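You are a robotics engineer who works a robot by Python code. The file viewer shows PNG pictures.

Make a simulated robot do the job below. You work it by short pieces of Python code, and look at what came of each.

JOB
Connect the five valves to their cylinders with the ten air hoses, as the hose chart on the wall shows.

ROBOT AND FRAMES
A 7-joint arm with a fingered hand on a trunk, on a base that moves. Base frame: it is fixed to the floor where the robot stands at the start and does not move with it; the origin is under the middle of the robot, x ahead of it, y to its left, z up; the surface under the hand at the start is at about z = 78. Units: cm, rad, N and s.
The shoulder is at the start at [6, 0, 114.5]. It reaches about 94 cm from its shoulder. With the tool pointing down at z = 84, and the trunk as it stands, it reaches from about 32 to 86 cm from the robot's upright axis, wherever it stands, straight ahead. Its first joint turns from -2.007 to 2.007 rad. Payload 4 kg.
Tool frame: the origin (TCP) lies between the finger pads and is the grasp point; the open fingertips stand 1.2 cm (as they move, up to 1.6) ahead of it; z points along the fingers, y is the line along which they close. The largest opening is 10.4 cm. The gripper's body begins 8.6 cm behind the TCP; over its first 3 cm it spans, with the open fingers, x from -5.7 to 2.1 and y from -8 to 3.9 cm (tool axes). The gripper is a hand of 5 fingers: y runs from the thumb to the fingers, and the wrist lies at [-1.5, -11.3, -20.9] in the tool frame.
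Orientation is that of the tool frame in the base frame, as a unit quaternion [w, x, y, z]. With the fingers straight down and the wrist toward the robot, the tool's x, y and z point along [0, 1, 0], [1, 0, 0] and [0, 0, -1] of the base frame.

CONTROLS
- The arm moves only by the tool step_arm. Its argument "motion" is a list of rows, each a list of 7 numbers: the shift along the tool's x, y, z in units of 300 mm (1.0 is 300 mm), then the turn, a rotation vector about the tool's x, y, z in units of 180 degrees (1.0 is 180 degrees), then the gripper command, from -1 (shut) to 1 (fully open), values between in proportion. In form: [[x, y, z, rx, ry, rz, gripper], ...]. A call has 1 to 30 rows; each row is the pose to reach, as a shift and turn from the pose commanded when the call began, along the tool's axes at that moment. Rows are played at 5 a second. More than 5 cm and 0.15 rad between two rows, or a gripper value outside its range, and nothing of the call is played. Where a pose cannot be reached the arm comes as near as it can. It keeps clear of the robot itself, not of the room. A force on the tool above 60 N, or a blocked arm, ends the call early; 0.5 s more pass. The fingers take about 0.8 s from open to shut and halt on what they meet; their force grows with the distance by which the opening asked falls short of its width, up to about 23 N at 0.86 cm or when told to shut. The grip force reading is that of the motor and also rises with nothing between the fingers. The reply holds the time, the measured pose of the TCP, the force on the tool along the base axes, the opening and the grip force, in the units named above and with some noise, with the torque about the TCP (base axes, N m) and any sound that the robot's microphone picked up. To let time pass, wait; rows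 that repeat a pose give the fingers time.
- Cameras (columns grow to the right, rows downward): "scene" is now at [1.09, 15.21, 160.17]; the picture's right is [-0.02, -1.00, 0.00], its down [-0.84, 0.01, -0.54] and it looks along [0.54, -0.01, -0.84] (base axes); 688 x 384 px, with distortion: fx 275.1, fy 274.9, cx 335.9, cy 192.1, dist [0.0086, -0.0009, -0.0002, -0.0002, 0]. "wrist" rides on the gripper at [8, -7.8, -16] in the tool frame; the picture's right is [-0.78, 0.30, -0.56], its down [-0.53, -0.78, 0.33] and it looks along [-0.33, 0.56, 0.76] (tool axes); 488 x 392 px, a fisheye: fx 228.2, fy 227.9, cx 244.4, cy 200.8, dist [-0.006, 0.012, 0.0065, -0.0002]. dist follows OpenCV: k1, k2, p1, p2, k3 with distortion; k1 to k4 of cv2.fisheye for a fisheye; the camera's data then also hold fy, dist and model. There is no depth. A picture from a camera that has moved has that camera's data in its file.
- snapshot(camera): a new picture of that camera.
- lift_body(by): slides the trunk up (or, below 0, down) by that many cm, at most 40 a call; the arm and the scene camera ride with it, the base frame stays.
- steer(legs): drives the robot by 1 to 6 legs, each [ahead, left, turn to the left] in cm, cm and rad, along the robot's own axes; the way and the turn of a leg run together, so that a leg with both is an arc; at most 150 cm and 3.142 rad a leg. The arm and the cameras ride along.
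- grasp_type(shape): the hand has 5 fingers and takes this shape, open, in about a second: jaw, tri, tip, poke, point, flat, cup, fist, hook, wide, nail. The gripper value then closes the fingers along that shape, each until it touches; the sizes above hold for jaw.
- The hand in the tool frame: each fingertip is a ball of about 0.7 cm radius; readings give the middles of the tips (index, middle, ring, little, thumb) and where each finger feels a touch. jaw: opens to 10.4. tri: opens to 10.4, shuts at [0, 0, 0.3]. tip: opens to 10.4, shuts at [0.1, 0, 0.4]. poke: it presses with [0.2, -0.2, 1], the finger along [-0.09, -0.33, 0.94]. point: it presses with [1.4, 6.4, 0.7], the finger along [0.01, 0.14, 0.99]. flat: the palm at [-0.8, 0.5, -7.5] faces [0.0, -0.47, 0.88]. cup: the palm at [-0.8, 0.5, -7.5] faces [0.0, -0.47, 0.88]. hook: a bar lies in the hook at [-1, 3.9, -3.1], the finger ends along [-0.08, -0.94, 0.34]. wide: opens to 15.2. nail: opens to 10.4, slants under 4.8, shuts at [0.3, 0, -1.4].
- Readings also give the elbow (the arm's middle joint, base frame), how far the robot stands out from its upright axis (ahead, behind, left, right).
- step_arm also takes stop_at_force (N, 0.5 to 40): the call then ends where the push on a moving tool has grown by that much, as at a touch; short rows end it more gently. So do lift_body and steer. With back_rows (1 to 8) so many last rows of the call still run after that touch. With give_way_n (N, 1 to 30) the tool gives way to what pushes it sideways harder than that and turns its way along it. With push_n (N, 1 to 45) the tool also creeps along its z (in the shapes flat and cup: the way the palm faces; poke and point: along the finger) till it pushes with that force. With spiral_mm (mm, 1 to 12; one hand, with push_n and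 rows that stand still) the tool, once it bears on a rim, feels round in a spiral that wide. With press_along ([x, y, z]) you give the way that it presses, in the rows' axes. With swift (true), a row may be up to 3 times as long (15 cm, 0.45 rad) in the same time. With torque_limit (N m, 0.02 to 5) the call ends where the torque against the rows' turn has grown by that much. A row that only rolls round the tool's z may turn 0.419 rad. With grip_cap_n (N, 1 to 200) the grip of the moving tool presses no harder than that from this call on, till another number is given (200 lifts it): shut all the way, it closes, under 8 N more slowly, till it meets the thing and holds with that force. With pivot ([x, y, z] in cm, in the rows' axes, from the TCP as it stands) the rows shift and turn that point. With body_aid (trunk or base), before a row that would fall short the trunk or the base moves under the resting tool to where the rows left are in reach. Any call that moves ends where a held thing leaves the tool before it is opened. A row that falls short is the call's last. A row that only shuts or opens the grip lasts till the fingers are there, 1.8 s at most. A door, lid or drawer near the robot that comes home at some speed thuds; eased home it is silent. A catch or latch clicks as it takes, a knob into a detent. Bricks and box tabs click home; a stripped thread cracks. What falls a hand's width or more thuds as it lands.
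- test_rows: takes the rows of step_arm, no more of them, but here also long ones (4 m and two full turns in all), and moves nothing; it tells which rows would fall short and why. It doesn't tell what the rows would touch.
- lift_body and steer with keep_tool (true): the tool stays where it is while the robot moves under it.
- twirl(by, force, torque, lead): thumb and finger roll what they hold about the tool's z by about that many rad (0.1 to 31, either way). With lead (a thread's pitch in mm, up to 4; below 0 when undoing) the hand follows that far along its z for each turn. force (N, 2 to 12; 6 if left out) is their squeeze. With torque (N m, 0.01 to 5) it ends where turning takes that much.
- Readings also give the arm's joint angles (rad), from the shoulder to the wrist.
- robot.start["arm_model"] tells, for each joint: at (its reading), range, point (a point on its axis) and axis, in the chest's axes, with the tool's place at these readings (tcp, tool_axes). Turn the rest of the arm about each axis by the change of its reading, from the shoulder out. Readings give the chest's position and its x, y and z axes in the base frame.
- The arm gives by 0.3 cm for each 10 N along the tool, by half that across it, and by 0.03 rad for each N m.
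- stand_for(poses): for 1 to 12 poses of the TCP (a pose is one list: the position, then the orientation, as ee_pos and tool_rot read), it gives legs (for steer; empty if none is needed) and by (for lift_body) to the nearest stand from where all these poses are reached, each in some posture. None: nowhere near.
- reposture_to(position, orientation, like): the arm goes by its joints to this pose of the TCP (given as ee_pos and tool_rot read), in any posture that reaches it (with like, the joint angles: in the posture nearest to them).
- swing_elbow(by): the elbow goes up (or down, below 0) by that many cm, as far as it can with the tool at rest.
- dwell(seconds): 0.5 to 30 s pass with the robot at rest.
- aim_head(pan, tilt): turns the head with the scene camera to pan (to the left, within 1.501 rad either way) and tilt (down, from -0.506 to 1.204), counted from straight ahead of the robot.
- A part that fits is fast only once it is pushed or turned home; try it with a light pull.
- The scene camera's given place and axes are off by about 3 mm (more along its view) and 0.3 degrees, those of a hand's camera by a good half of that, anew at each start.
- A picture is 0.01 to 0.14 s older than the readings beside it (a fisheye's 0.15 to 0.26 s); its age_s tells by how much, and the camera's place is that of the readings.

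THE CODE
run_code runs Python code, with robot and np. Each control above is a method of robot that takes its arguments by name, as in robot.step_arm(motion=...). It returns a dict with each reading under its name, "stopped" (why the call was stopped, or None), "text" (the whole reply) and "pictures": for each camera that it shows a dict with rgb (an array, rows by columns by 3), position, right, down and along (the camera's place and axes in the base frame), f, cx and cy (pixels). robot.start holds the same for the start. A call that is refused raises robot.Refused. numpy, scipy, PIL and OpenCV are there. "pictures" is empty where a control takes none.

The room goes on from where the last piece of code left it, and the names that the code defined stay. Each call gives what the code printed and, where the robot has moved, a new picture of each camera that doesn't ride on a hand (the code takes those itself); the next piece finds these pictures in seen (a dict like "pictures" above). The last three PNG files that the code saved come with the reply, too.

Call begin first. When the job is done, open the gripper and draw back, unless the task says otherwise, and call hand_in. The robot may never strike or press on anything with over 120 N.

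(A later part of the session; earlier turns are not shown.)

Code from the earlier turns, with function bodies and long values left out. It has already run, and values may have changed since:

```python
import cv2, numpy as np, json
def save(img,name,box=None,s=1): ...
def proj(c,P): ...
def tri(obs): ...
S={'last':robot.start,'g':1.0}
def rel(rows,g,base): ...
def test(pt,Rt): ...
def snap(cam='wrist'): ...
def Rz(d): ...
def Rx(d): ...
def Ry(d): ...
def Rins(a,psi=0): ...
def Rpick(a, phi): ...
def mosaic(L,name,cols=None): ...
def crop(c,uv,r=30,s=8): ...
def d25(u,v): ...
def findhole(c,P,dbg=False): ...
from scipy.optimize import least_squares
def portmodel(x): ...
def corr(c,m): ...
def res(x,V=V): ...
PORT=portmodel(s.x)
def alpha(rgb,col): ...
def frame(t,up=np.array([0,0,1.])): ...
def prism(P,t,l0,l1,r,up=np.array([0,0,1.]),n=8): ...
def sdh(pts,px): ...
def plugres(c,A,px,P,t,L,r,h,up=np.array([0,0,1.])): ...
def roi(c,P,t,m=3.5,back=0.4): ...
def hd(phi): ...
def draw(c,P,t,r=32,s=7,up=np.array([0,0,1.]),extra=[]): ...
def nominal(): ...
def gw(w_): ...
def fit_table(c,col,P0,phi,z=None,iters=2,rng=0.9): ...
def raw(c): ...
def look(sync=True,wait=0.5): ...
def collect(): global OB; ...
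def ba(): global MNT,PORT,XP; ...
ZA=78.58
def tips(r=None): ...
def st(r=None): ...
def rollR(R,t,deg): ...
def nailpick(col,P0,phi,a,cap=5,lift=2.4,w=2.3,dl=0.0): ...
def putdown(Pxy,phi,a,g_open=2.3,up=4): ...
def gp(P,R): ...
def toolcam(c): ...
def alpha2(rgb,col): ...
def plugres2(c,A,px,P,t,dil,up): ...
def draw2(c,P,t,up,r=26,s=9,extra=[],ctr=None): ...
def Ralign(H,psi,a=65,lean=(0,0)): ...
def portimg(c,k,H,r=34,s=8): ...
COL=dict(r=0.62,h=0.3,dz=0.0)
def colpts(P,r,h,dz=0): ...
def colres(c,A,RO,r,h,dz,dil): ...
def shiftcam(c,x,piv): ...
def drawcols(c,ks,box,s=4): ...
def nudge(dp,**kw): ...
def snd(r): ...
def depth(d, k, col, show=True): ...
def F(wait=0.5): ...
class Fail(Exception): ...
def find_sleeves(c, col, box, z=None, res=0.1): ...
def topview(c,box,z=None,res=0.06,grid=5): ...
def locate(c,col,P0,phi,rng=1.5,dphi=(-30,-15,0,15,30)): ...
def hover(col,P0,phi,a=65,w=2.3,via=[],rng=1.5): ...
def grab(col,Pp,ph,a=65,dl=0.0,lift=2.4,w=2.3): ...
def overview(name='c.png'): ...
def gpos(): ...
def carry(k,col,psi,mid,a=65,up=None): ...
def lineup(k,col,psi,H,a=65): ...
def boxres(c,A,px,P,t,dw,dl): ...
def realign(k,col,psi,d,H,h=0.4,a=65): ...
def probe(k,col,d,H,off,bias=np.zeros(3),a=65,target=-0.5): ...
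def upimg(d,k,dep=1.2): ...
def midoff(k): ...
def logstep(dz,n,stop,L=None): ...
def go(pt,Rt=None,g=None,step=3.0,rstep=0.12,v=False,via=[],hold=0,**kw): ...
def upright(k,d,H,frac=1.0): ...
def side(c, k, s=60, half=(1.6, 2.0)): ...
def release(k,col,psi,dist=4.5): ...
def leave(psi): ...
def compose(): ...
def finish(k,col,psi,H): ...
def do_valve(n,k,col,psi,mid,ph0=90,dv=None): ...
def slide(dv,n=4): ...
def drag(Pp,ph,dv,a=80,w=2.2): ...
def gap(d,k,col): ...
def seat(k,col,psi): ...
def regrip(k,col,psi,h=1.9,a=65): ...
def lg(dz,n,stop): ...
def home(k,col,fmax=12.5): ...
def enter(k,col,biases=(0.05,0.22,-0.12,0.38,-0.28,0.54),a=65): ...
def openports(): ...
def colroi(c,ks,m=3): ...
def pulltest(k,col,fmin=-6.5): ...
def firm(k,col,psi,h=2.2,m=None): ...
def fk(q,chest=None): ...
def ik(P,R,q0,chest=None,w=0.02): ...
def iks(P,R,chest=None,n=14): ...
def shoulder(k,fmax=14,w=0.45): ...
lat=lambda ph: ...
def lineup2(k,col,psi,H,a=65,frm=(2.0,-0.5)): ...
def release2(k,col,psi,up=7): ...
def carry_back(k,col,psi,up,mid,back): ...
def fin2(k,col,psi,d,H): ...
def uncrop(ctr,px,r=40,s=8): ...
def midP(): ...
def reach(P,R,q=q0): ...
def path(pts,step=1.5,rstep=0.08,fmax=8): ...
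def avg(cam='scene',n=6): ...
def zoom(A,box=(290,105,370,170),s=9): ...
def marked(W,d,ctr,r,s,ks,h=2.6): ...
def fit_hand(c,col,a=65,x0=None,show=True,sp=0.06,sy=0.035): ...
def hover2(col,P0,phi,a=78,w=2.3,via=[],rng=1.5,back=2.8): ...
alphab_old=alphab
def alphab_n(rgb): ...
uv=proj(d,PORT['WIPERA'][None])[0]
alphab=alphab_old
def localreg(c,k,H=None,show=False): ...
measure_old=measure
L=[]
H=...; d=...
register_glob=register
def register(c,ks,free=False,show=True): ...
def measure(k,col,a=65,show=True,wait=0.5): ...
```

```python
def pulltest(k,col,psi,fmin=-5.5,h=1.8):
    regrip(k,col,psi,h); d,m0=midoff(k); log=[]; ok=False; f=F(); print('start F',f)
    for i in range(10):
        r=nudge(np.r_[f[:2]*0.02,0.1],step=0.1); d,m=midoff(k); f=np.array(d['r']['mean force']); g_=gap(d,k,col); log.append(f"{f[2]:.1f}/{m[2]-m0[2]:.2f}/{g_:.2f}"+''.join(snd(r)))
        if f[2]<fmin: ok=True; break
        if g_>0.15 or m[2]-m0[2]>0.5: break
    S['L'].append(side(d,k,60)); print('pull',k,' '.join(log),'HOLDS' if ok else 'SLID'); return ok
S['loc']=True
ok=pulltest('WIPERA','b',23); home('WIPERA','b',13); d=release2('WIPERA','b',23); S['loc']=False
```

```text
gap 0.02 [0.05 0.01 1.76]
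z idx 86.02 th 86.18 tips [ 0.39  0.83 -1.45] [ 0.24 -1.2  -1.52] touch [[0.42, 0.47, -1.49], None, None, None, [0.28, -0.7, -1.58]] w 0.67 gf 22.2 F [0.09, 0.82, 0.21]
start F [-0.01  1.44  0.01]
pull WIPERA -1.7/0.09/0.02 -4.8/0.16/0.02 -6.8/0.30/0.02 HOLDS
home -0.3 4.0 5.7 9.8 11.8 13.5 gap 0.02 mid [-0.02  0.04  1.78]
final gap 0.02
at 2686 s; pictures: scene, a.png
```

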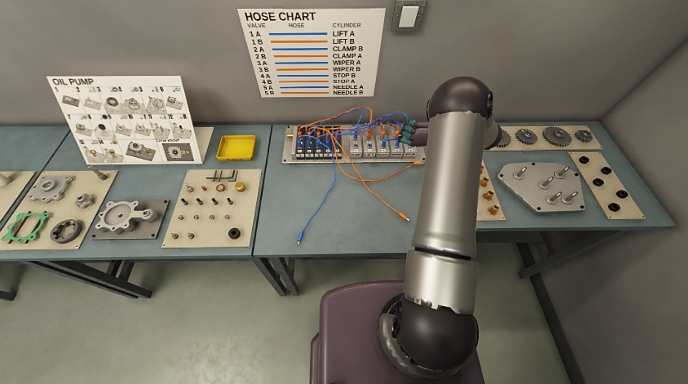

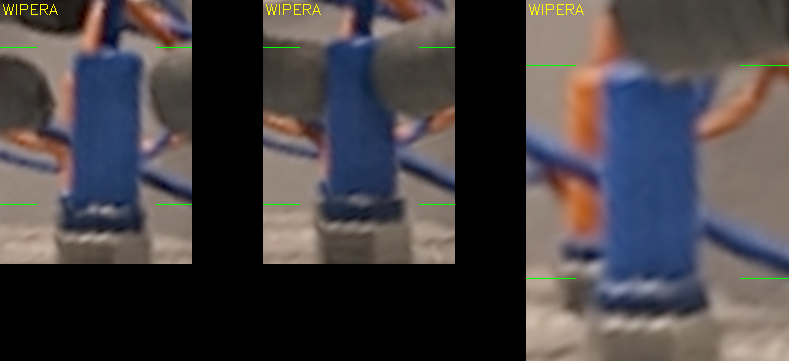

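```python
Ri=Rins(65,30); u=hd(np.radians(30))
r=go(*gp(PORT['5A']-u*8+[0,0,5],Ri),g=gw(1.9),via=[gp([60,-5,97],Rins(65,25))],step=2); print(r['stopped'],r['joint angles'])
c=look(); d=register(c,openports()); save(c['rgb'],'b.png',s=2); print(gap(d,'5A','b')); mosaic([side(d,k,70) for k in('5A','4A','5B')],'a.png'); overview('c.png');
```

```text
None [-0.087, 1.131, -0.382, 1.571, -1.351, -1.445, -0.749]
reg [0.03 0.12 0.09] [-1.8  1.   0.1] [-0.73  0.69  0.34 -0.  ] 4 e 0.159
0.019999999999998463
at 2690 s; pictures: scene, b.png, a.png, c.png
```

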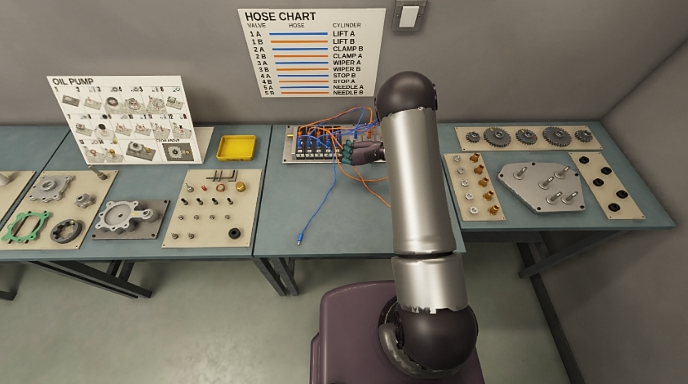

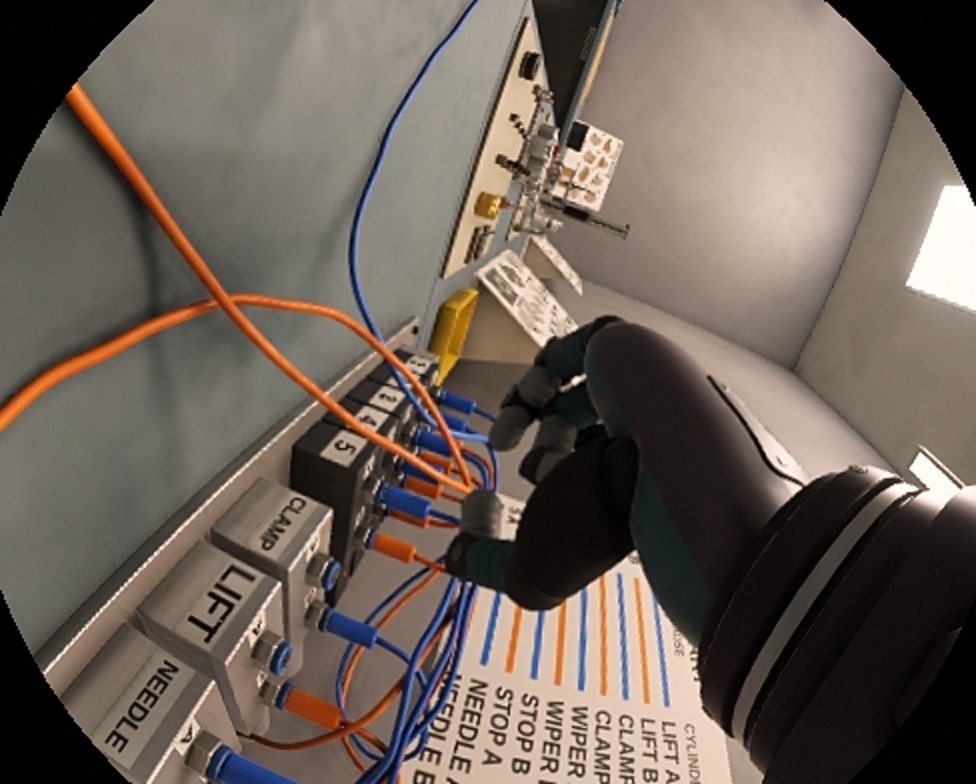

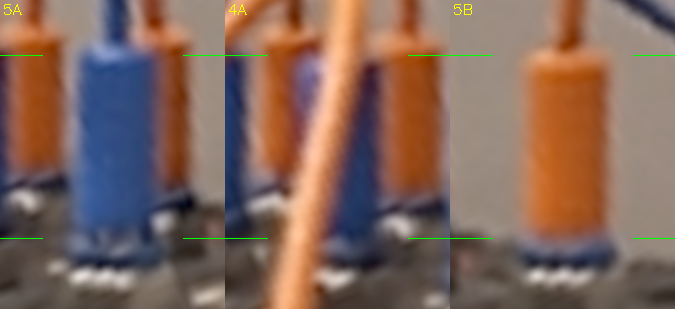

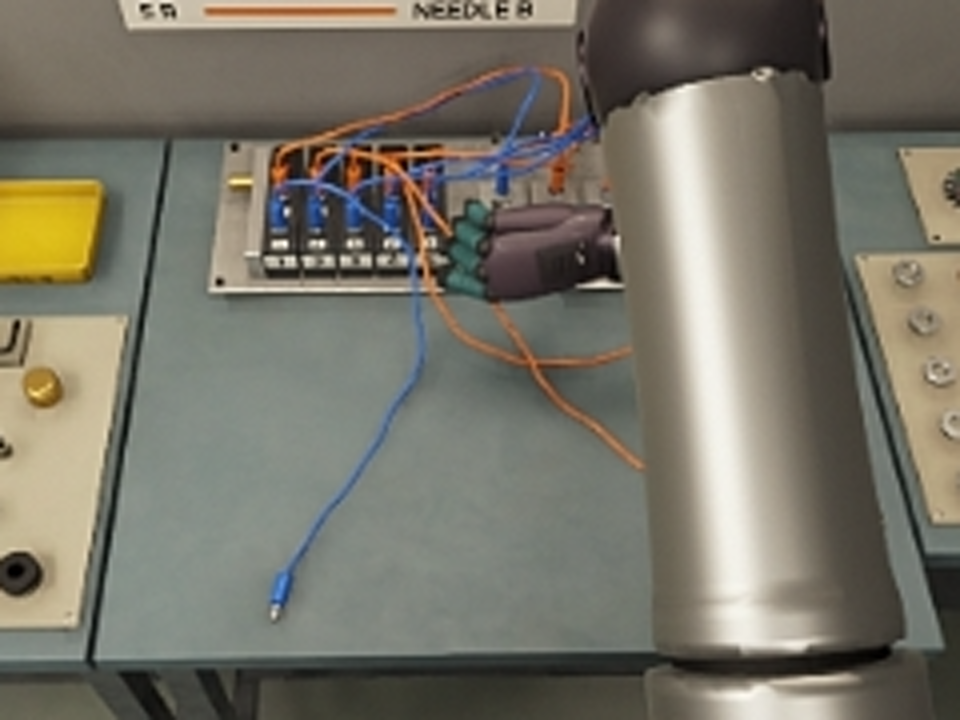

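```python
k='5A'; h=1.9; lf=hd(np.radians(120))
go(*gp(PORT[k]-u*4.5-lf*3+[0,0,h+0.3],Ri),step=1.2,via=[gp(PORT[k]-u*7-lf*3+[0,0,h+1],Ri)],stop_at_force=4)
go(*gp(PORT[k]-u*2.0-lf*1.0+[0,0,h],Ri),step=0.6,stop_at_force=4)
d,m=midoff(k); nudge(np.array([0,0,h])-m-u*1.6,step=0.4,stop_at_force=4); d,m=midoff(k); L=[crop(d,(235,235),50,5)]
for i in range(2):
    nudge(np.array([0,0,h])-m-u*0.1,step=0.4,stop_at_force=4); d,m=midoff(k); print(m,st())
L.append(crop(d,(235,235),50,5)); L.append(side(d,k,110)); mosaic(L,'a.png')
```

```text
[-0.12 -0.1   1.84] z idx 85.92 th 86.10 tips [ 0.36  1.73 -1.38] [ 0.22 -1.66 -1.48] touch None w 2.02 gf 0.0 F [-0.44, -0.28, 0.11]
[-0.11 -0.01  1.94] z idx 86.11 th 86.29 tips [ 0.32  1.75 -1.3 ] [ 0.22 -1.66 -1.48] touch None w 1.86 gf 0.1 F [-0.32, -0.62, -0.07]
at 2700 s; pictures: scene, a.png
```

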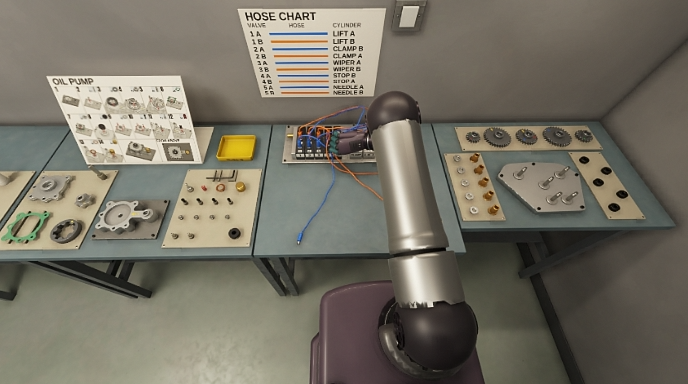

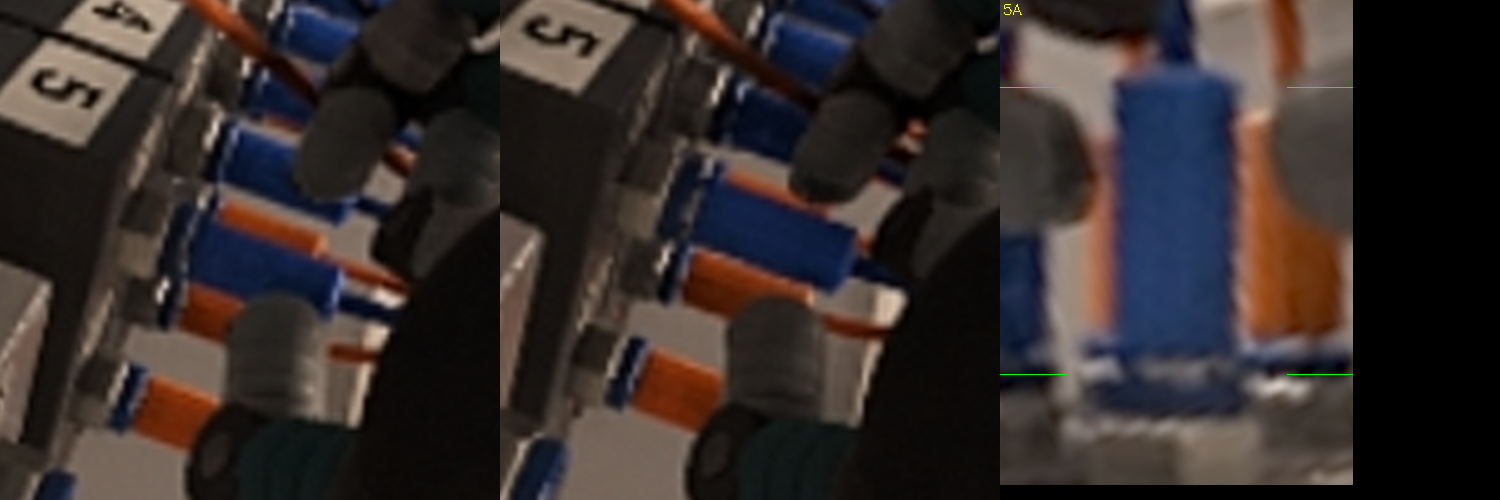

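```python
S['L']=[side(d,k,70)]
p,R=S['cmd']; r=go(p,R,g=-1,hold=5,grip_cap_n=200); print(st())
home(k,'b',14.5); 
p,R=S['cmd']; r=go(p,R,g=gw(1.9),hold=3); robot.dwell(seconds=2); d,m=midoff(k); S['L'].append(side(d,k,70)); print(m,gap(d,k,'b'))
def pull_here(k,col,psi,h=1.8,fmin=-5.5):
    d,m=midoff(k); nudge(np.array([0,0,h])-m-hd(np.radians(psi))*0.1,step=0.3,stop_at_force=4)
    p,R=S['cmd']; r=go(p,R,g=-1,hold=5,grip_cap_n=200); d,m0=midoff(k); log=[]; ok=False; f=F()
    for i in range(10):
        r=nudge(np.r_[f[:2]*0.02,0.1],step=0.1); d,m=midoff(k); f=np.array(d['r']['mean force']); g_=gap(d,k,col); log.append(f"{f[2]:.1f}/{m[2]-m0[2]:.2f}/{g_:.2f}"+''.join(snd(r)))
        if f[2]<fmin: ok=True; break
        if (g_>0.15 and i>1) or m[2]-m0[2]>0.5: break
    S['L'].append(side(d,k,70)); print('pull',k,' '.join(log),'HOLDS' if ok else 'SLID'); return ok
ok=pull_here(k,'b',30); home(k,'b',13); d=release2(k,'b',30)
```

```text
z idx 86.10 th 86.27 tips [ 0.39  0.92 -1.4 ] [ 0.3  -1.09 -1.61] touch [[0.35, 0.49, -1.4], None, None, None, [0.24, -0.61, -1.64]] w 0.55 gf 22.6 F [-0.62, 0.94, 0.32]
home 6.2 7.6 9.2 10.8 13.9 16.1 gap 0.02 mid [-0.14 -0.06  1.69]
[-0.13  0.05  1.83] 0.019999999999998463
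pull 5A -2.1/0.02/0.02 -5.4/0.12/0.02 -7.4/0.16/0.02 HOLDS
home 0.1 4.2 8.1 10.2 12.9 16.0 gap 0.02 mid [-0.15 -0.05  1.37]
final gap 0.02
at 2744 s; pictures: scene, a.png
```

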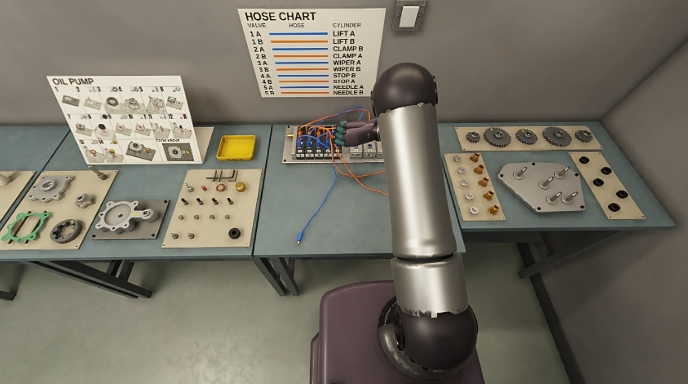

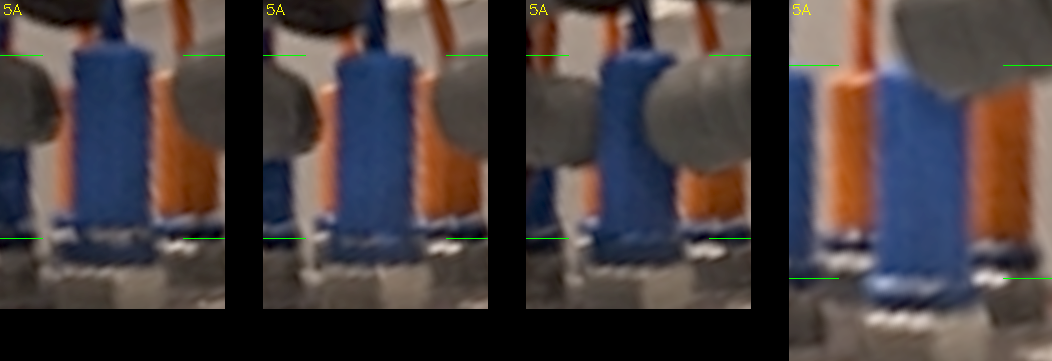

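```python
r=go(*gp([45,20,96],Rpick(88,175)),via=[gp([57,10,97],Rins(45,15))],step=2.5,rstep=0.1); print(r['stopped'],r['joint angles'])
c=look(); save(topview(c,(28,50,15,37),z=78.6,res=0.04),'c.png')
print(test(*gp([35.5,25.8,78.6],Rpick(65,172))))
```

```text
None [-0.642, 0.651, -0.541, 1.888, -1.874, -1.0, 0.963]
every row is in reach
fingertips at the last pose, as now bent (base frame): [[35.6, 27.6, 78.6], [37.8, 25.2, 81.1], [39.6, 24.6, 81.2], [40.8, 24.4, 81.3], [35.2, 24.3, 78.7]]
at 2748 s; pictures: scene, c.png
```

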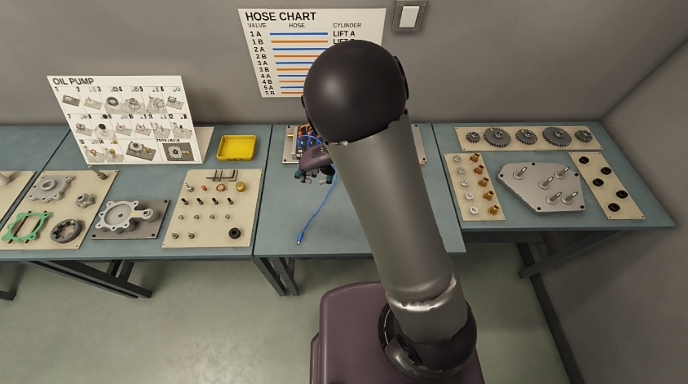

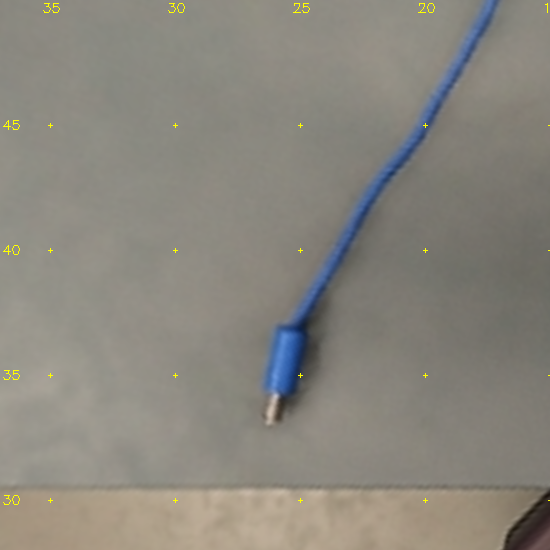

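```python
Pp,ph=hover2('b',(35.6,25.6),np.radians(168))
H=grab('b',Pp,ph); print(S['last']['joint angles'])
```

```text
plug [35.53 25.54 78.58] 165.4 e 0.129 sc 1.0 [-0.649, 0.946, -0.353, 1.948, -1.491, -0.892, 0.812]
G at [35.57 25.5  78.81] [None, None, None, None, [-0.17, -2.21, -0.77]]
z idx 81.16 th 81.19 tips [ 0.45  0.95 -1.33] [ 0.36 -1.33 -1.41] touch [[0.37, 0.39, -1.3], None, None, None, [0.21, -0.82, -1.33]] w 0.56 gf 5.3 F [0.28, 0.06, 0.29]
hand: along -0.16 out 0.21 y -0.07 pitch -1.1 yaw 0.7 dil 0.26 1.78 e 0.102 tip [ 2.5  -0.23 -0.22]
[-0.599, 1.054, -0.316, 1.892, -1.552, -1.016, 0.965]
at 2760 s; pictures: scene, a.png
```

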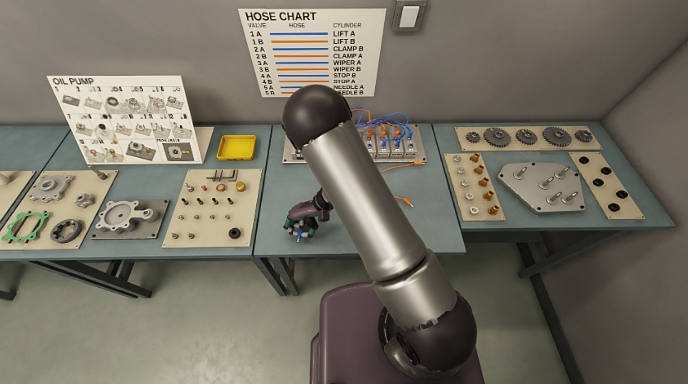

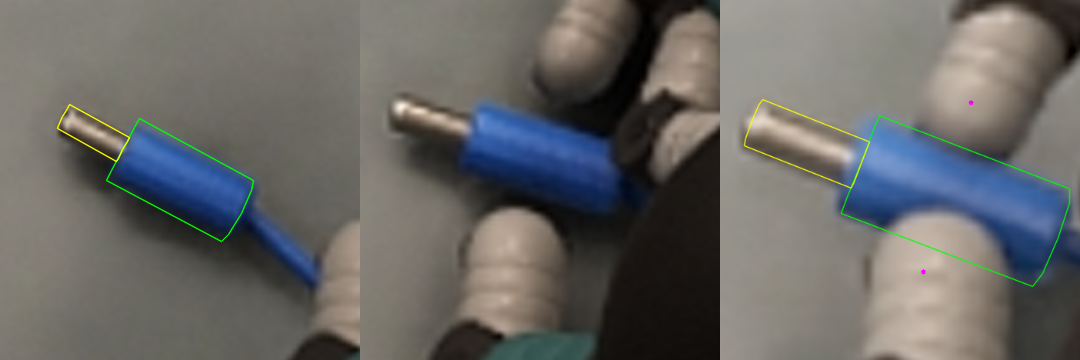

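```python
R0_=S['cmd'][1]
path([((38,25,92),R0_),((42,17,107),Rpick(90,175)),((48,5,112),Rins(25,0)),((59,-4,112),Rins(50,0)),((70,-6,111),Rins(65,0))])
A=snap('scene')['rgb'][50:200,270:490]
path([((78,-6,107),Rins(65,0)),((79,-5,99),Rins(65,0)),((75,-1,98),Rins(65,-5)),((68,0,95),Rins(65,-15))]); B=snap('scene')['rgb'][50:200,270:490]
mosaic([cv2.resize(x,None,fx=3,fy=3,interpolation=cv2.INTER_CUBIC) for x in(A,B)],'c.png')
c=look(); H=fit_hand(c,'b'); save(c['rgb'],'b.png',s=2); save(H['img'],'a.png'); print(c['r']['joint angles'])
for psi in (-18,-25,-32): print(psi,test(*gp(PORT['LIFTA']+[0,0,1.3],Rins(65,psi))))
```

```text
[38 25 92] w 0.56 F [-0.5, 0.3, -0.3] [[0.42, 0.42, -1.28], None, None, None, [0.17, -0.86, -1.32]] []
[ 42  17 107] w 0.5 F [1.1, 0.1, 0.4] [[0.31, 0.39, -1.18], None, None, None, [0.21, -0.73, -1.33]] []
[ 48   5 112] w 0.5 F [0.1, -0.1, -0.2] [[0.4, 0.34, -1.26], None, None, None, [0.16, -0.69, -1.31]] []
[ 59  -4 112] w 0.5 F [-0.2, -0.1, -0.1] [[0.29, 0.38, -1.19], None, None, None, [0.21, -0.72, -1.29]] []
[ 70  -6 111] w 0.5 F [0.4, 0.0, 0.8] [[0.31, 0.35, -1.22], None, None, None, [0.25, -0.67, -1.28]] []
[ 78  -6 107] w 0.5 F [-0.3, -0.8, -0.3] [[0.16, 0.26, -1.09], None, None, None, [0.27, -0.71, -1.2]] []
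[79 -5 99] w 0.5 F [-0.9, 0.0, 0.0] [[0.18, 0.32, -1.1], None, None, None, [0.35, -0.69, -1.17]] []
[75 -1 98] w 0.5 F [-0.2, -0.5, -0.8] [[0.15, 0.28, -1.12], None, None, None, [0.16, -0.71, -1.29]] []
[68  0 95] w 0.5 F [0.2, -0.3, 0.1] [[0.18, 0.34, -1.08], None, None, None, [0.33, -0.66, -1.14]] []
hand: along -0.06 out 0.20 y -0.09 pitch -5.4 yaw 3.9 dil -0.85 0.52 e 0.202 tip [ 2.63 -0.21 -0.36]
[-0.175, 0.941, -0.417, 1.78, -0.705, -1.026, -0.703]
-18 every row is in reach
fingertips at the last pose, as now bent (base frame): [[68.9, 2.3, 85.4], [65.3, 2.3, 88.3], [65.3, 2.1, 90.1], [65.2, 2.0, 91.4], [68.1, 0.3, 85.6]]
-25 every row is in reach
fingertips at the last pose, as now bent (base frame): [[68.9, 2.2, 85.4], [65.4, 2.7, 88.3], [65.4, 2.5, 90.1], [65.3, 2.4, 91.4], [67.9, 0.4, 85.6]]
-32 every row is in reach
fingertips at the last pose, as now bent (base frame): [[69.0, 2.2, 85.4], [65.6, 3.1, 88.3], [65.5, 2.9, 90.1], [65.4, 2.8, 91.4], [67.8, 0.5, 85.5]]
at 2779 s; pictures: scene, c.png, b.png, a.png
```

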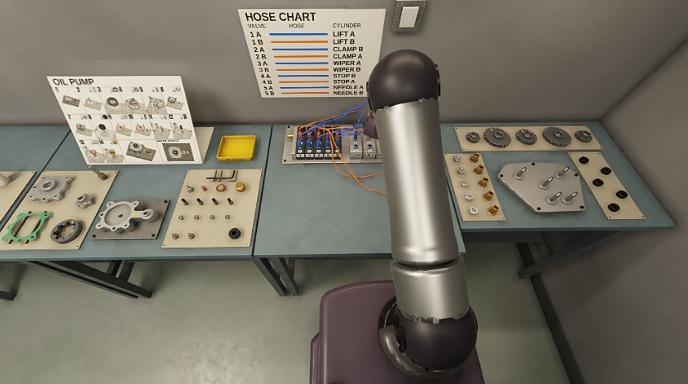

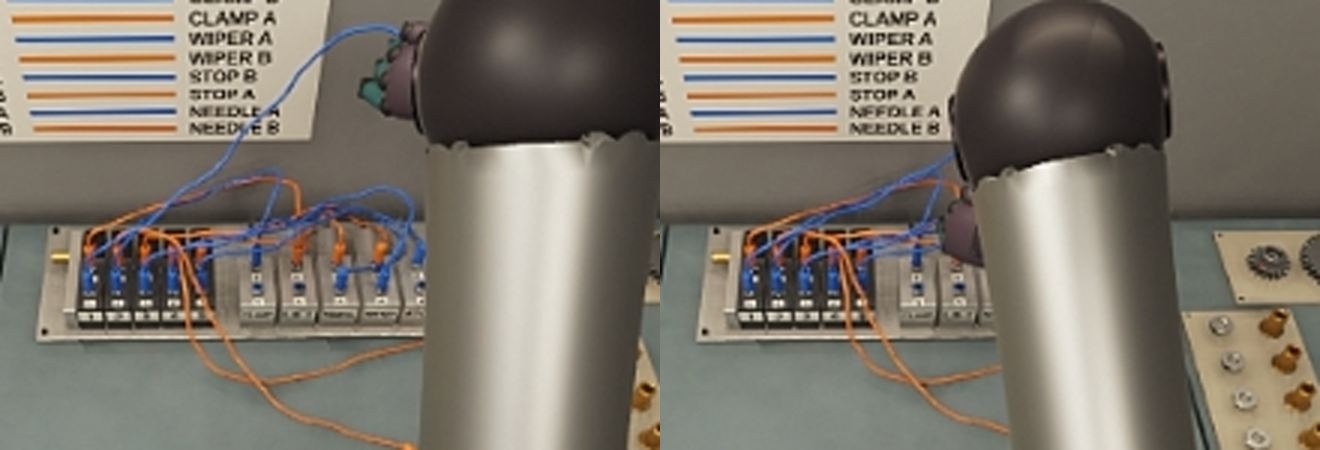

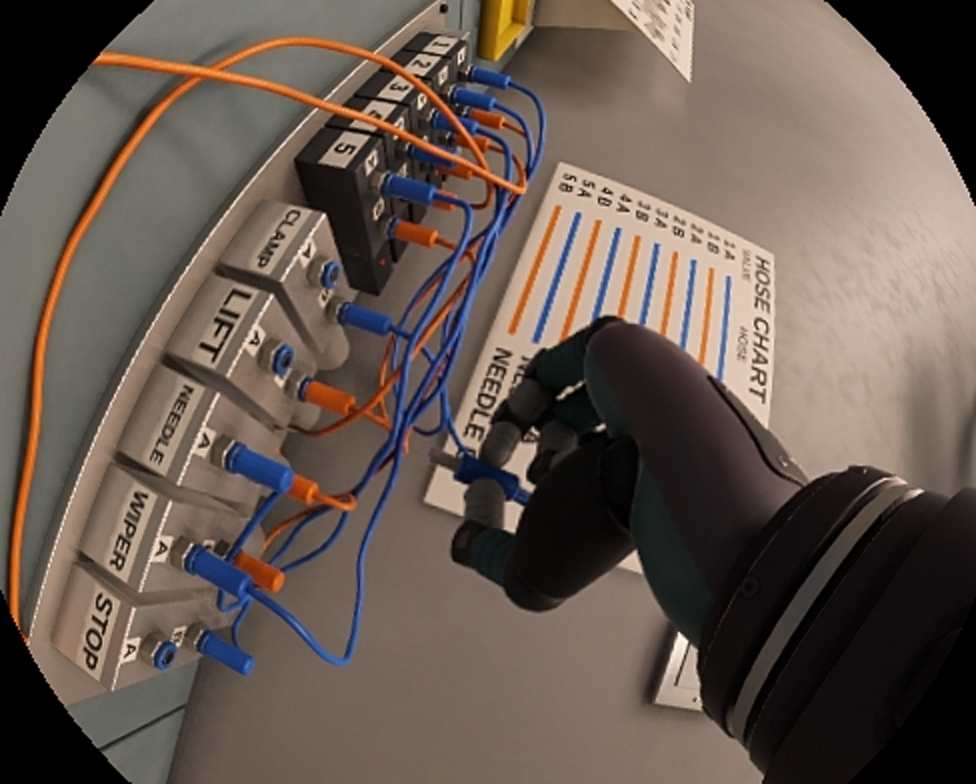

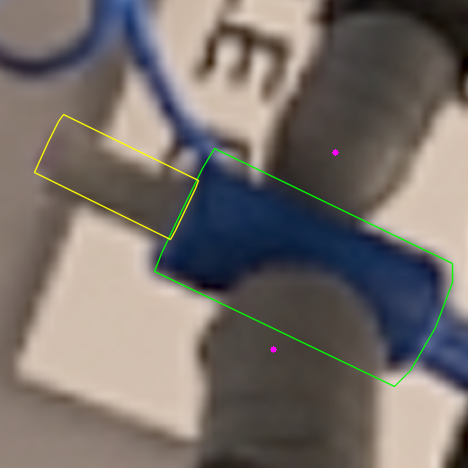

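```python
S['out']=0.3; S['x0']=np.array([-0.08,0.3,-0.03,-0.05,0.03,-0.4,0.8]); S['loc']=False
c=look(); H=fit_hand(c,'b'); S['x0']=H['x'].copy(); S['x0'][2]=-0.03; print(st())
d,H,off=lineup2('LIFTA','b',-23,H,frm=(-1,0.7)); print(st())
```

```text
hand*: along -0.07 out 0.30 y -0.03 pitch -3.3 yaw 1.9 dil -1.00 0.51 e 0.142 n 437 tip [ 2.55 -0.24 -0.18]
z idx 94.62 th 94.68 tips [ 0.38  0.74 -1.33] [ 0.36 -1.33 -1.41] touch [[0.24, 0.32, -1.13], None, None, None, [0.2, -0.67, -1.2]] w 0.5 gf 4.9 F [0.25, 0.35, -0.5]
hand*: along -0.15 out 0.30 y -0.03 pitch -3.1 yaw 2.0 dil -0.61 1.07 e 0.126 n 392 tip [ 2.47 -0.24 -0.21]
reg [ 0.02  0.   -0.06] [-1.7  1.7 -0.4] [-0.42  0.69  0.34  0.  ] 11 e 0.237
tip-port [0.03 0.13 0.33] axis [ 0.01 -0.01 -1.  ] F [-0.19, 0.48, 0.19]
z idx 87.00 th 87.13 tips [ 0.38  0.74 -1.33] [ 0.36 -1.33 -1.41] touch [[0.22, 0.27, -1.02], None, None, None, [0.23, -0.74, -1.15]] w 0.5 gf 4.8 F [-0.19, 0.48, 0.19]
at 2785 s; pictures: scene, a.png, b.png
```

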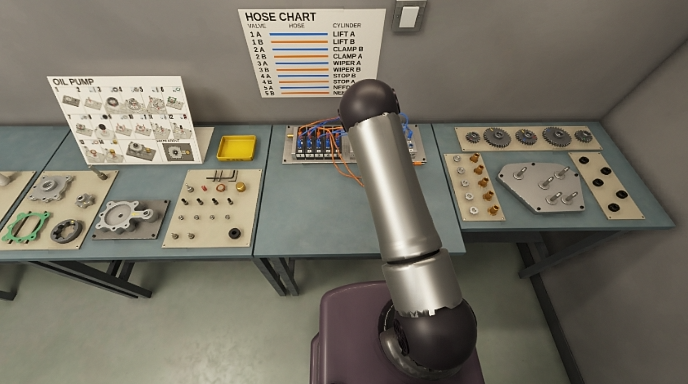

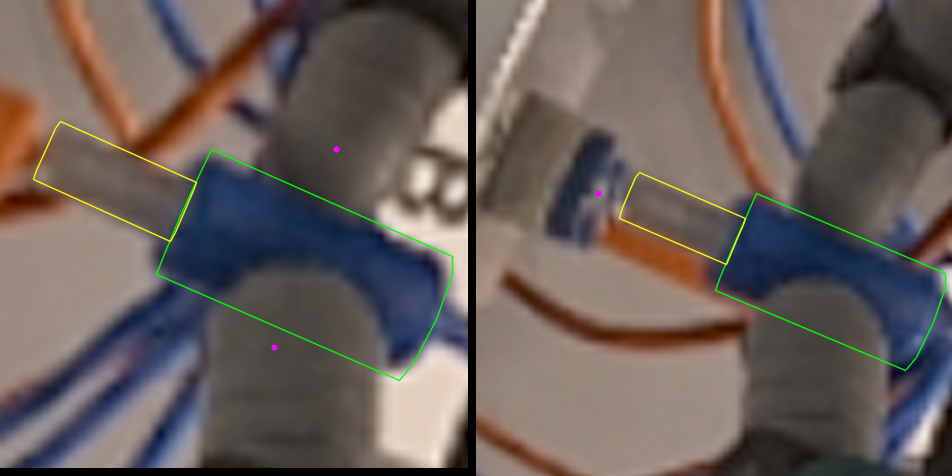

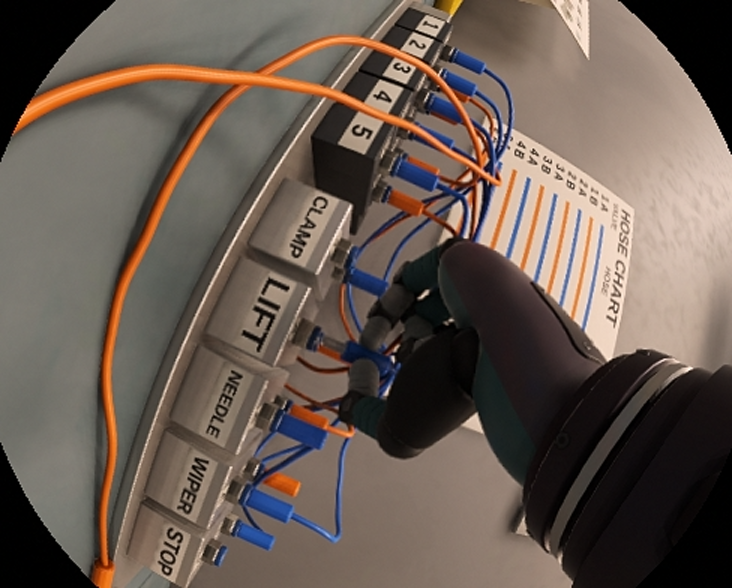

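```python
d,H,off=enter('LIFTA','b',biases=(0.0,0.18,-0.16,0.36,-0.32)); seat('LIFTA','b',-23); d=release2('LIFTA','b',-23); S['x0']=None; S['out']=0.2; overview('c.png');
```

```text
bias 0.0 > > 0.10/-0.4 0.08/2.0 off [-0.07  0.01  0.08] F [0.13 0.09 1.98] along -0.07 y -0.08 pitch -3.7 yaw 2.8 e 0.09 w 0.49
bias 0.18 > 0.14/0.0 > > 0.13/-0.6 0.06/-0.2 > 0.06/-0.4 > 0.08/-0.2 > 0.08/-0.2 0.05/0.6 > 0.04/1.1 0.06/2.0 ^ 0.07/-0.0 0.08/1.1 -0.06/0.6 -0.17/1.7 -0.19/-0.5 -0.24/1.9 -0.26/0.8 off [-0.02  0.02 -0.26] F [-0.18  0.1   0.81] along -0.69 y -0.31 pitch -4.9 yaw 4.0 e 0.19 w 0.44
Traceback (most recent call last):
  File "code163", line 1, in <module>
    d,H,off=enter('LIFTA','b',biases=(0.0,0.18,-0.16,0.36,-0.32)); seat('LIFTA','b',-23); d=release2('LIFTA','b',-23); S['x0']=None; S['out']=0.2; overview('c.png');
            ~~~~~^^^^^^^^^^^^^^^^^^^^^^^^^^^^^^^^^^^^^^^^^^^^^^^^
  File "code58", line 36, in enter
    if z<-0.12: raise Fail('wedged')
                ^^^^^^^^^^^^^^^^^^^^
Fail: wedged
at 2812 s; pictures: scene, a.png
```

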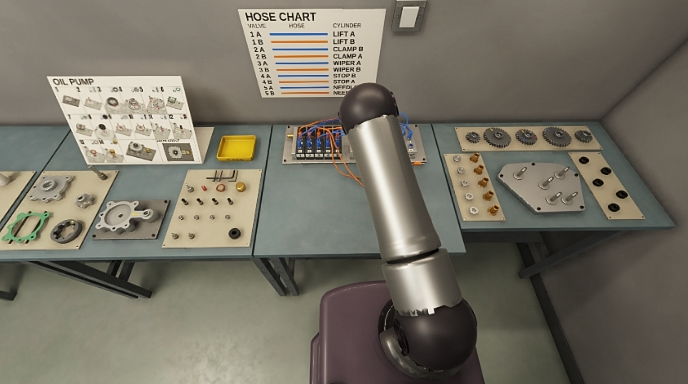

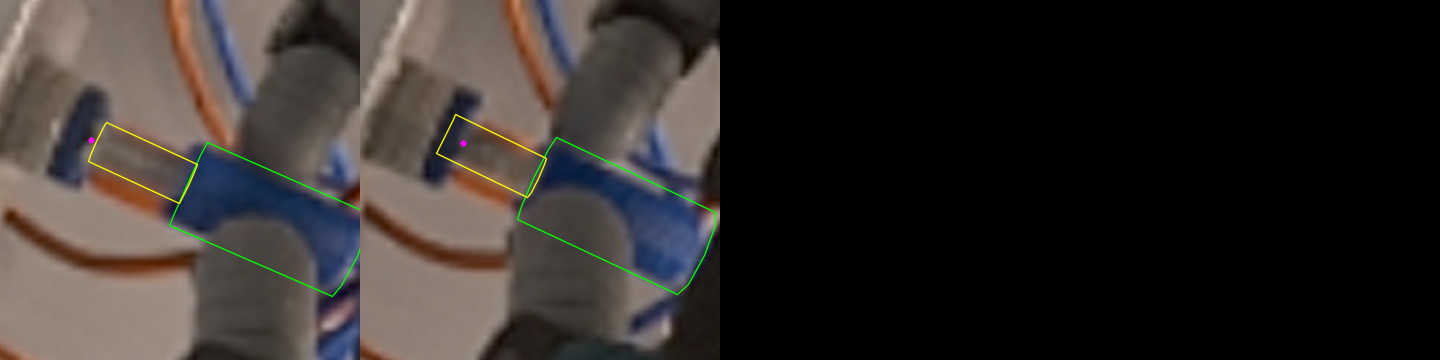

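```python
c=look(sync=False); d=register(c,openports()); print(st()); p,R=d['pose']
for t in c['r']['touch']:
    if t: print('touch',p+R@np.array(t)-PORT['LIFTA'])
for t in tips(): print('tip',p+R@t-PORT['LIFTA'])
print(hd(np.radians(-23)), d['position']-PORT['LIFTA'])
mosaic([side(d,'LIFTA',130,(2.2,2)),crop(d,(235,232),40,7)],'a.png'); save(c['rgb'],'b.png',s=2)
```

```text
reg [ 0.   -0.01  0.05] [0.7 2.8 0.1] [-0.48  0.69  0.34 -0.  ] 10 e 0.181
z idx 85.71 th 85.91 tips [ 0.4   0.78 -1.28] [ 0.37 -1.29 -1.5 ] touch [[-0.08, 0.29, -0.78], None, None, None, [-0.05, -0.83, -0.86]] w 0.44 gf 4.5 F [-0.19, -0.03, 0.26]
touch [0.74 0.52 1.77]
touch [ 0.22 -0.47  1.82]
tip [0.34 1.21 1.48]
tip [-0.65 -0.61  1.68]
[ 0.92 -0.39  0.  ] [-18.44  -0.5    0.13]
at 2812 s; pictures: scene, a.png, b.png
```

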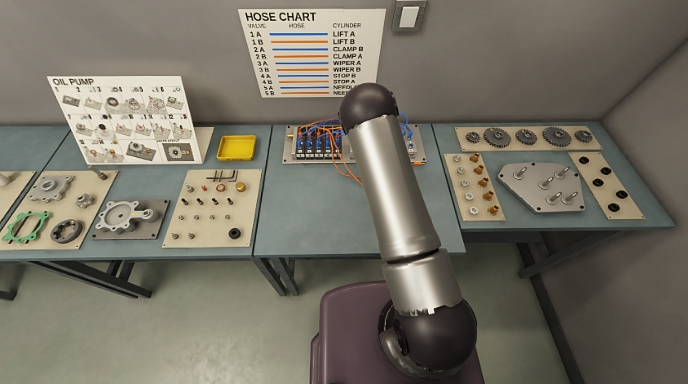

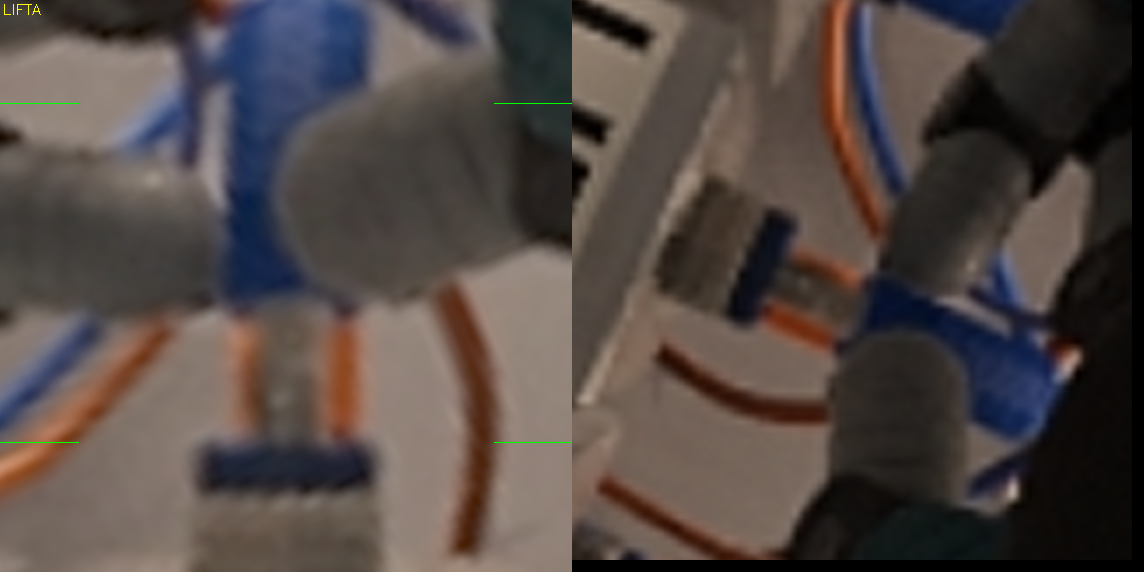

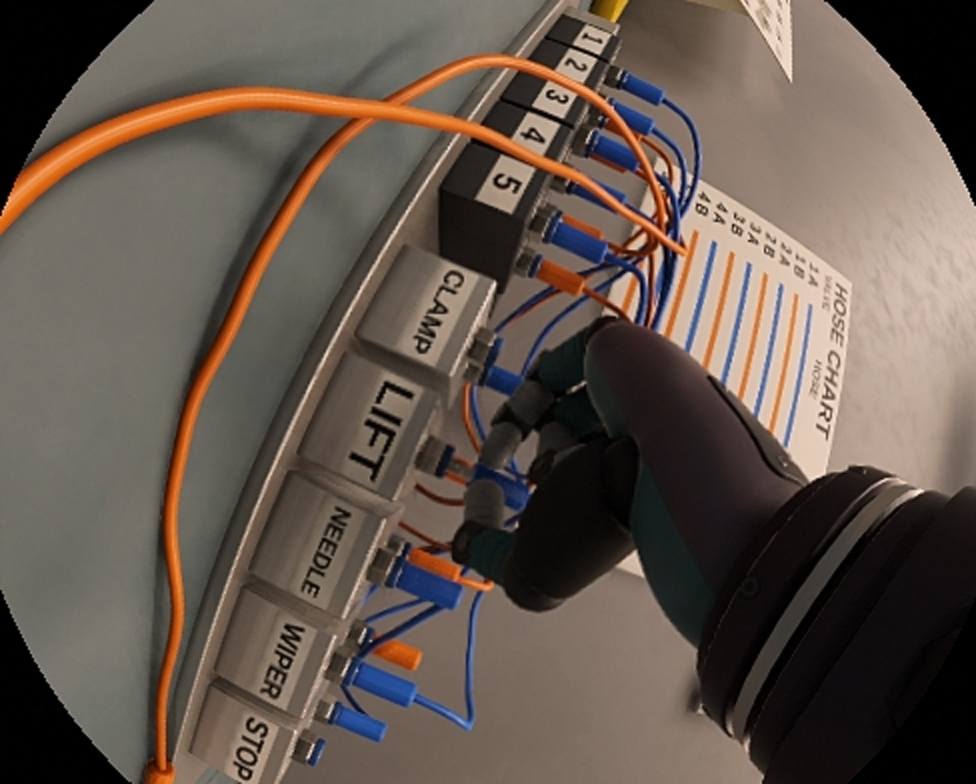

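```python
S['x0']=None; S['out']=0.2
r=nudge([-0.3,0,0.25],step=0.1); r=nudge([0,0,1.2],step=0.2); c=look(); print(st()); L=[crop(c,(235,232),40,5)]
Rc=S['cmd'][1]
path([((63,4,87.5),Rc),((58,9,86.5),Rins(25,-15))],step=0.8,rstep=0.05); c=look(); L.append(crop(c,(235,232),40,5))
path([((53,12,82),Rpick(80,168))],step=0.8,rstep=0.05); c=look(); L.append(crop(c,(235,232),40,5)); print(st()); mosaic(L,'a.png'); save(c['rgb'],'b.png',s=2)
```

```text
z idx 87.27 th 87.49 tips [ 0.39  0.83 -1.21] [ 0.37 -1.29 -1.5 ] touch [[-0.07, 0.36, -0.67], None, None, None, [-0.06, -0.84, -0.58]] w 0.28 gf 4.2 F [-0.22, 0.2, 0.2]
[63.   4.  87.5] w 0.28 F [-0.3, -0.7, 0.1] [[0.03, 0.3, -0.69], None, None, None, [-0.11, -0.76, -0.7]] []
[58.   9.  86.5] w 0.28 F [0.1, 0.0, -0.4] [[0.05, 0.25, -0.72], None, None, None, [-0.11, -0.8, -0.69]] []
t=2824 pos=[56.15 10.34 83.21] F=[-0.2  0.3  0.3] w=0.0 gf=5.2 STOP:stopped in row 8: the held thing left the tool; the commanded pose is now the measured one
Traceback (most recent call last):
  File "code165", line 5, in <module>
    path([((53,12,82),Rpick(80,168))],step=0.8,rstep=0.05); c=look(); L.append(crop(c,(235,232),40,5)); print(st()); mosaic(L,'a.png'); save(c['rgb'],'b.png',s=2)
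    ~~~~^^^^^^^^^^^^^^^^^^^^^^^^^^^^^^^^^^^^^^^^^^^^^^^^^^
  File "code114", line 4, in path
    if r['stopped']: raise Fail('path '+str(P))
                     ^^^^^^^^^^^^^^^^^^^^^^^^^^
Fail: path (53, 12, 82)
at 2824 s; pictures: scene
```

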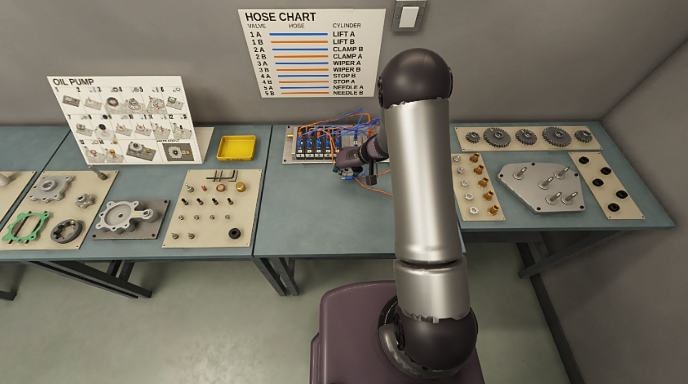

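```python
r=go(*gp([55,2,93],Rpick(90,110)),g=gw(2.3),via=[gp([55,9,90],S['cmd'][1])],step=2); print(r['stopped'],r['joint angles'],snd(r))
c=look(); save(c['rgb'],'b.png',s=2); save(topview(c,(46,76,-6,24),z=78.6,res=0.04),'c.png')
```

```text
None [-0.126, 0.641, -0.265, 1.96, -1.398, -0.394, 1.122] []
at 2828 s; pictures: scene, b.png, c.png
```

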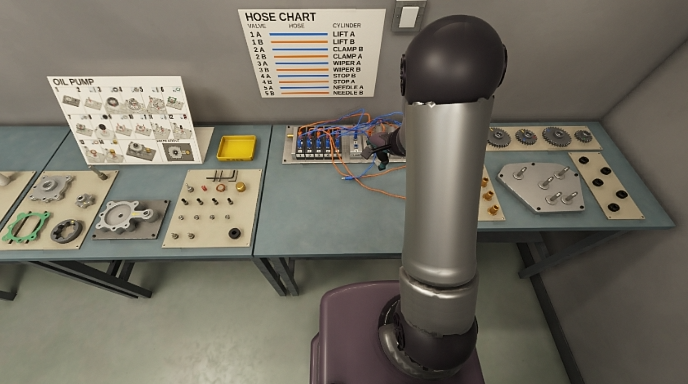

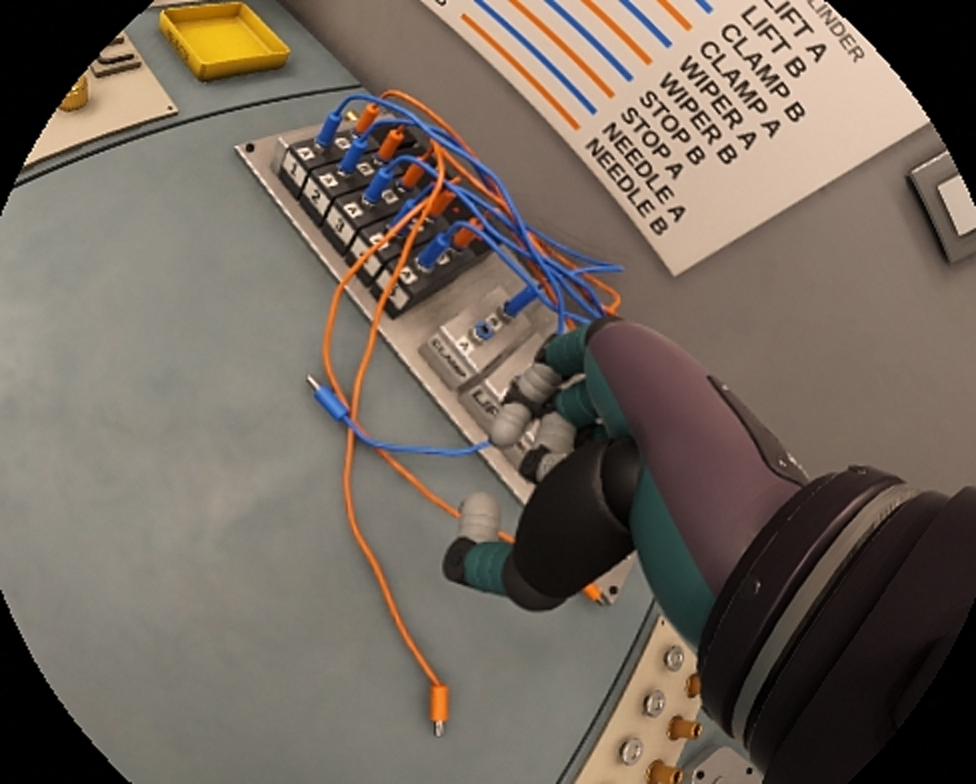

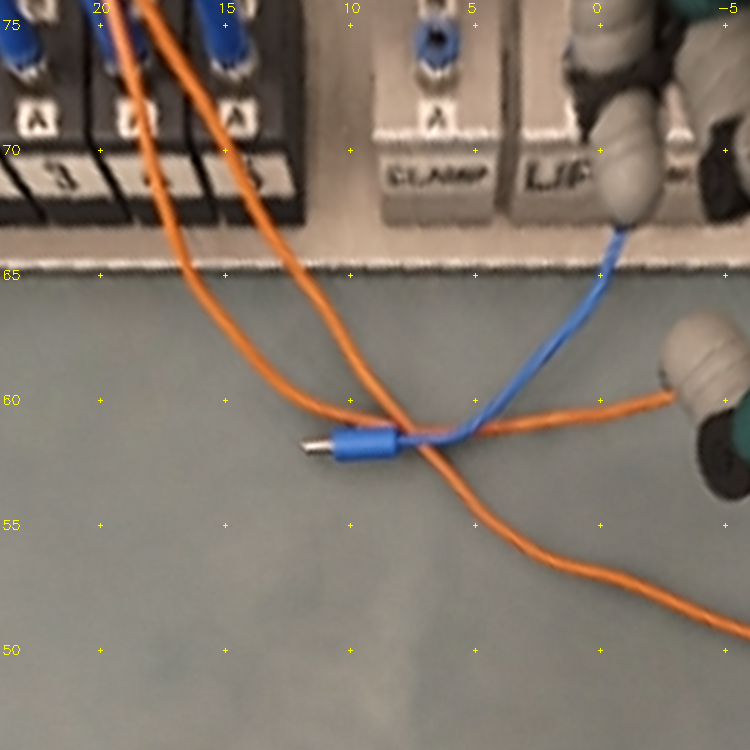

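```python
c1=c
r=go(*gp([58,6.5,84.5],Rpick(88,95)),step=2); c=look()
Pp,ph,e,sc=locate(c,'b',np.array([58.2,9.4,ZA]),np.radians(95),1.5); print(Pp,np.degrees(ph),e,sc, r['joint angles']); S['img']=[draw(c,Pp,hd(ph),r=36,s=5)]
P1,ph1,e,sc=locate(c1,'b',np.array([58.2,9.4,ZA]),np.radians(95),1.5); print(P1,np.degrees(ph1),e,sc)
print(tri([(c,proj(c,Pp[None])[0]),(c1,proj(c1,P1[None])[0])]),c['position'],c1['position'])
mosaic(S['img'],'a.png'); save(c['rgb'],'b.png',s=2)
```

```text
[58.12  9.41 78.58] 91.77526200837161 0.15226301566726633 0.9985857864376269 [-0.368, 0.923, -0.356, 1.852, -0.7, -0.34, 0.915]
[58.23  9.43 78.58] 91.56552157286927 0.15009952261983345 0.9928198715206347
(array([58.12,  9.42, 78.71]), [0.049517134015999165, 0.049517134015982914]) [49.39 13.19 99.5 ] [ 44.92   6.43 107.86]
at 2830 s; pictures: scene, a.png, b.png
```

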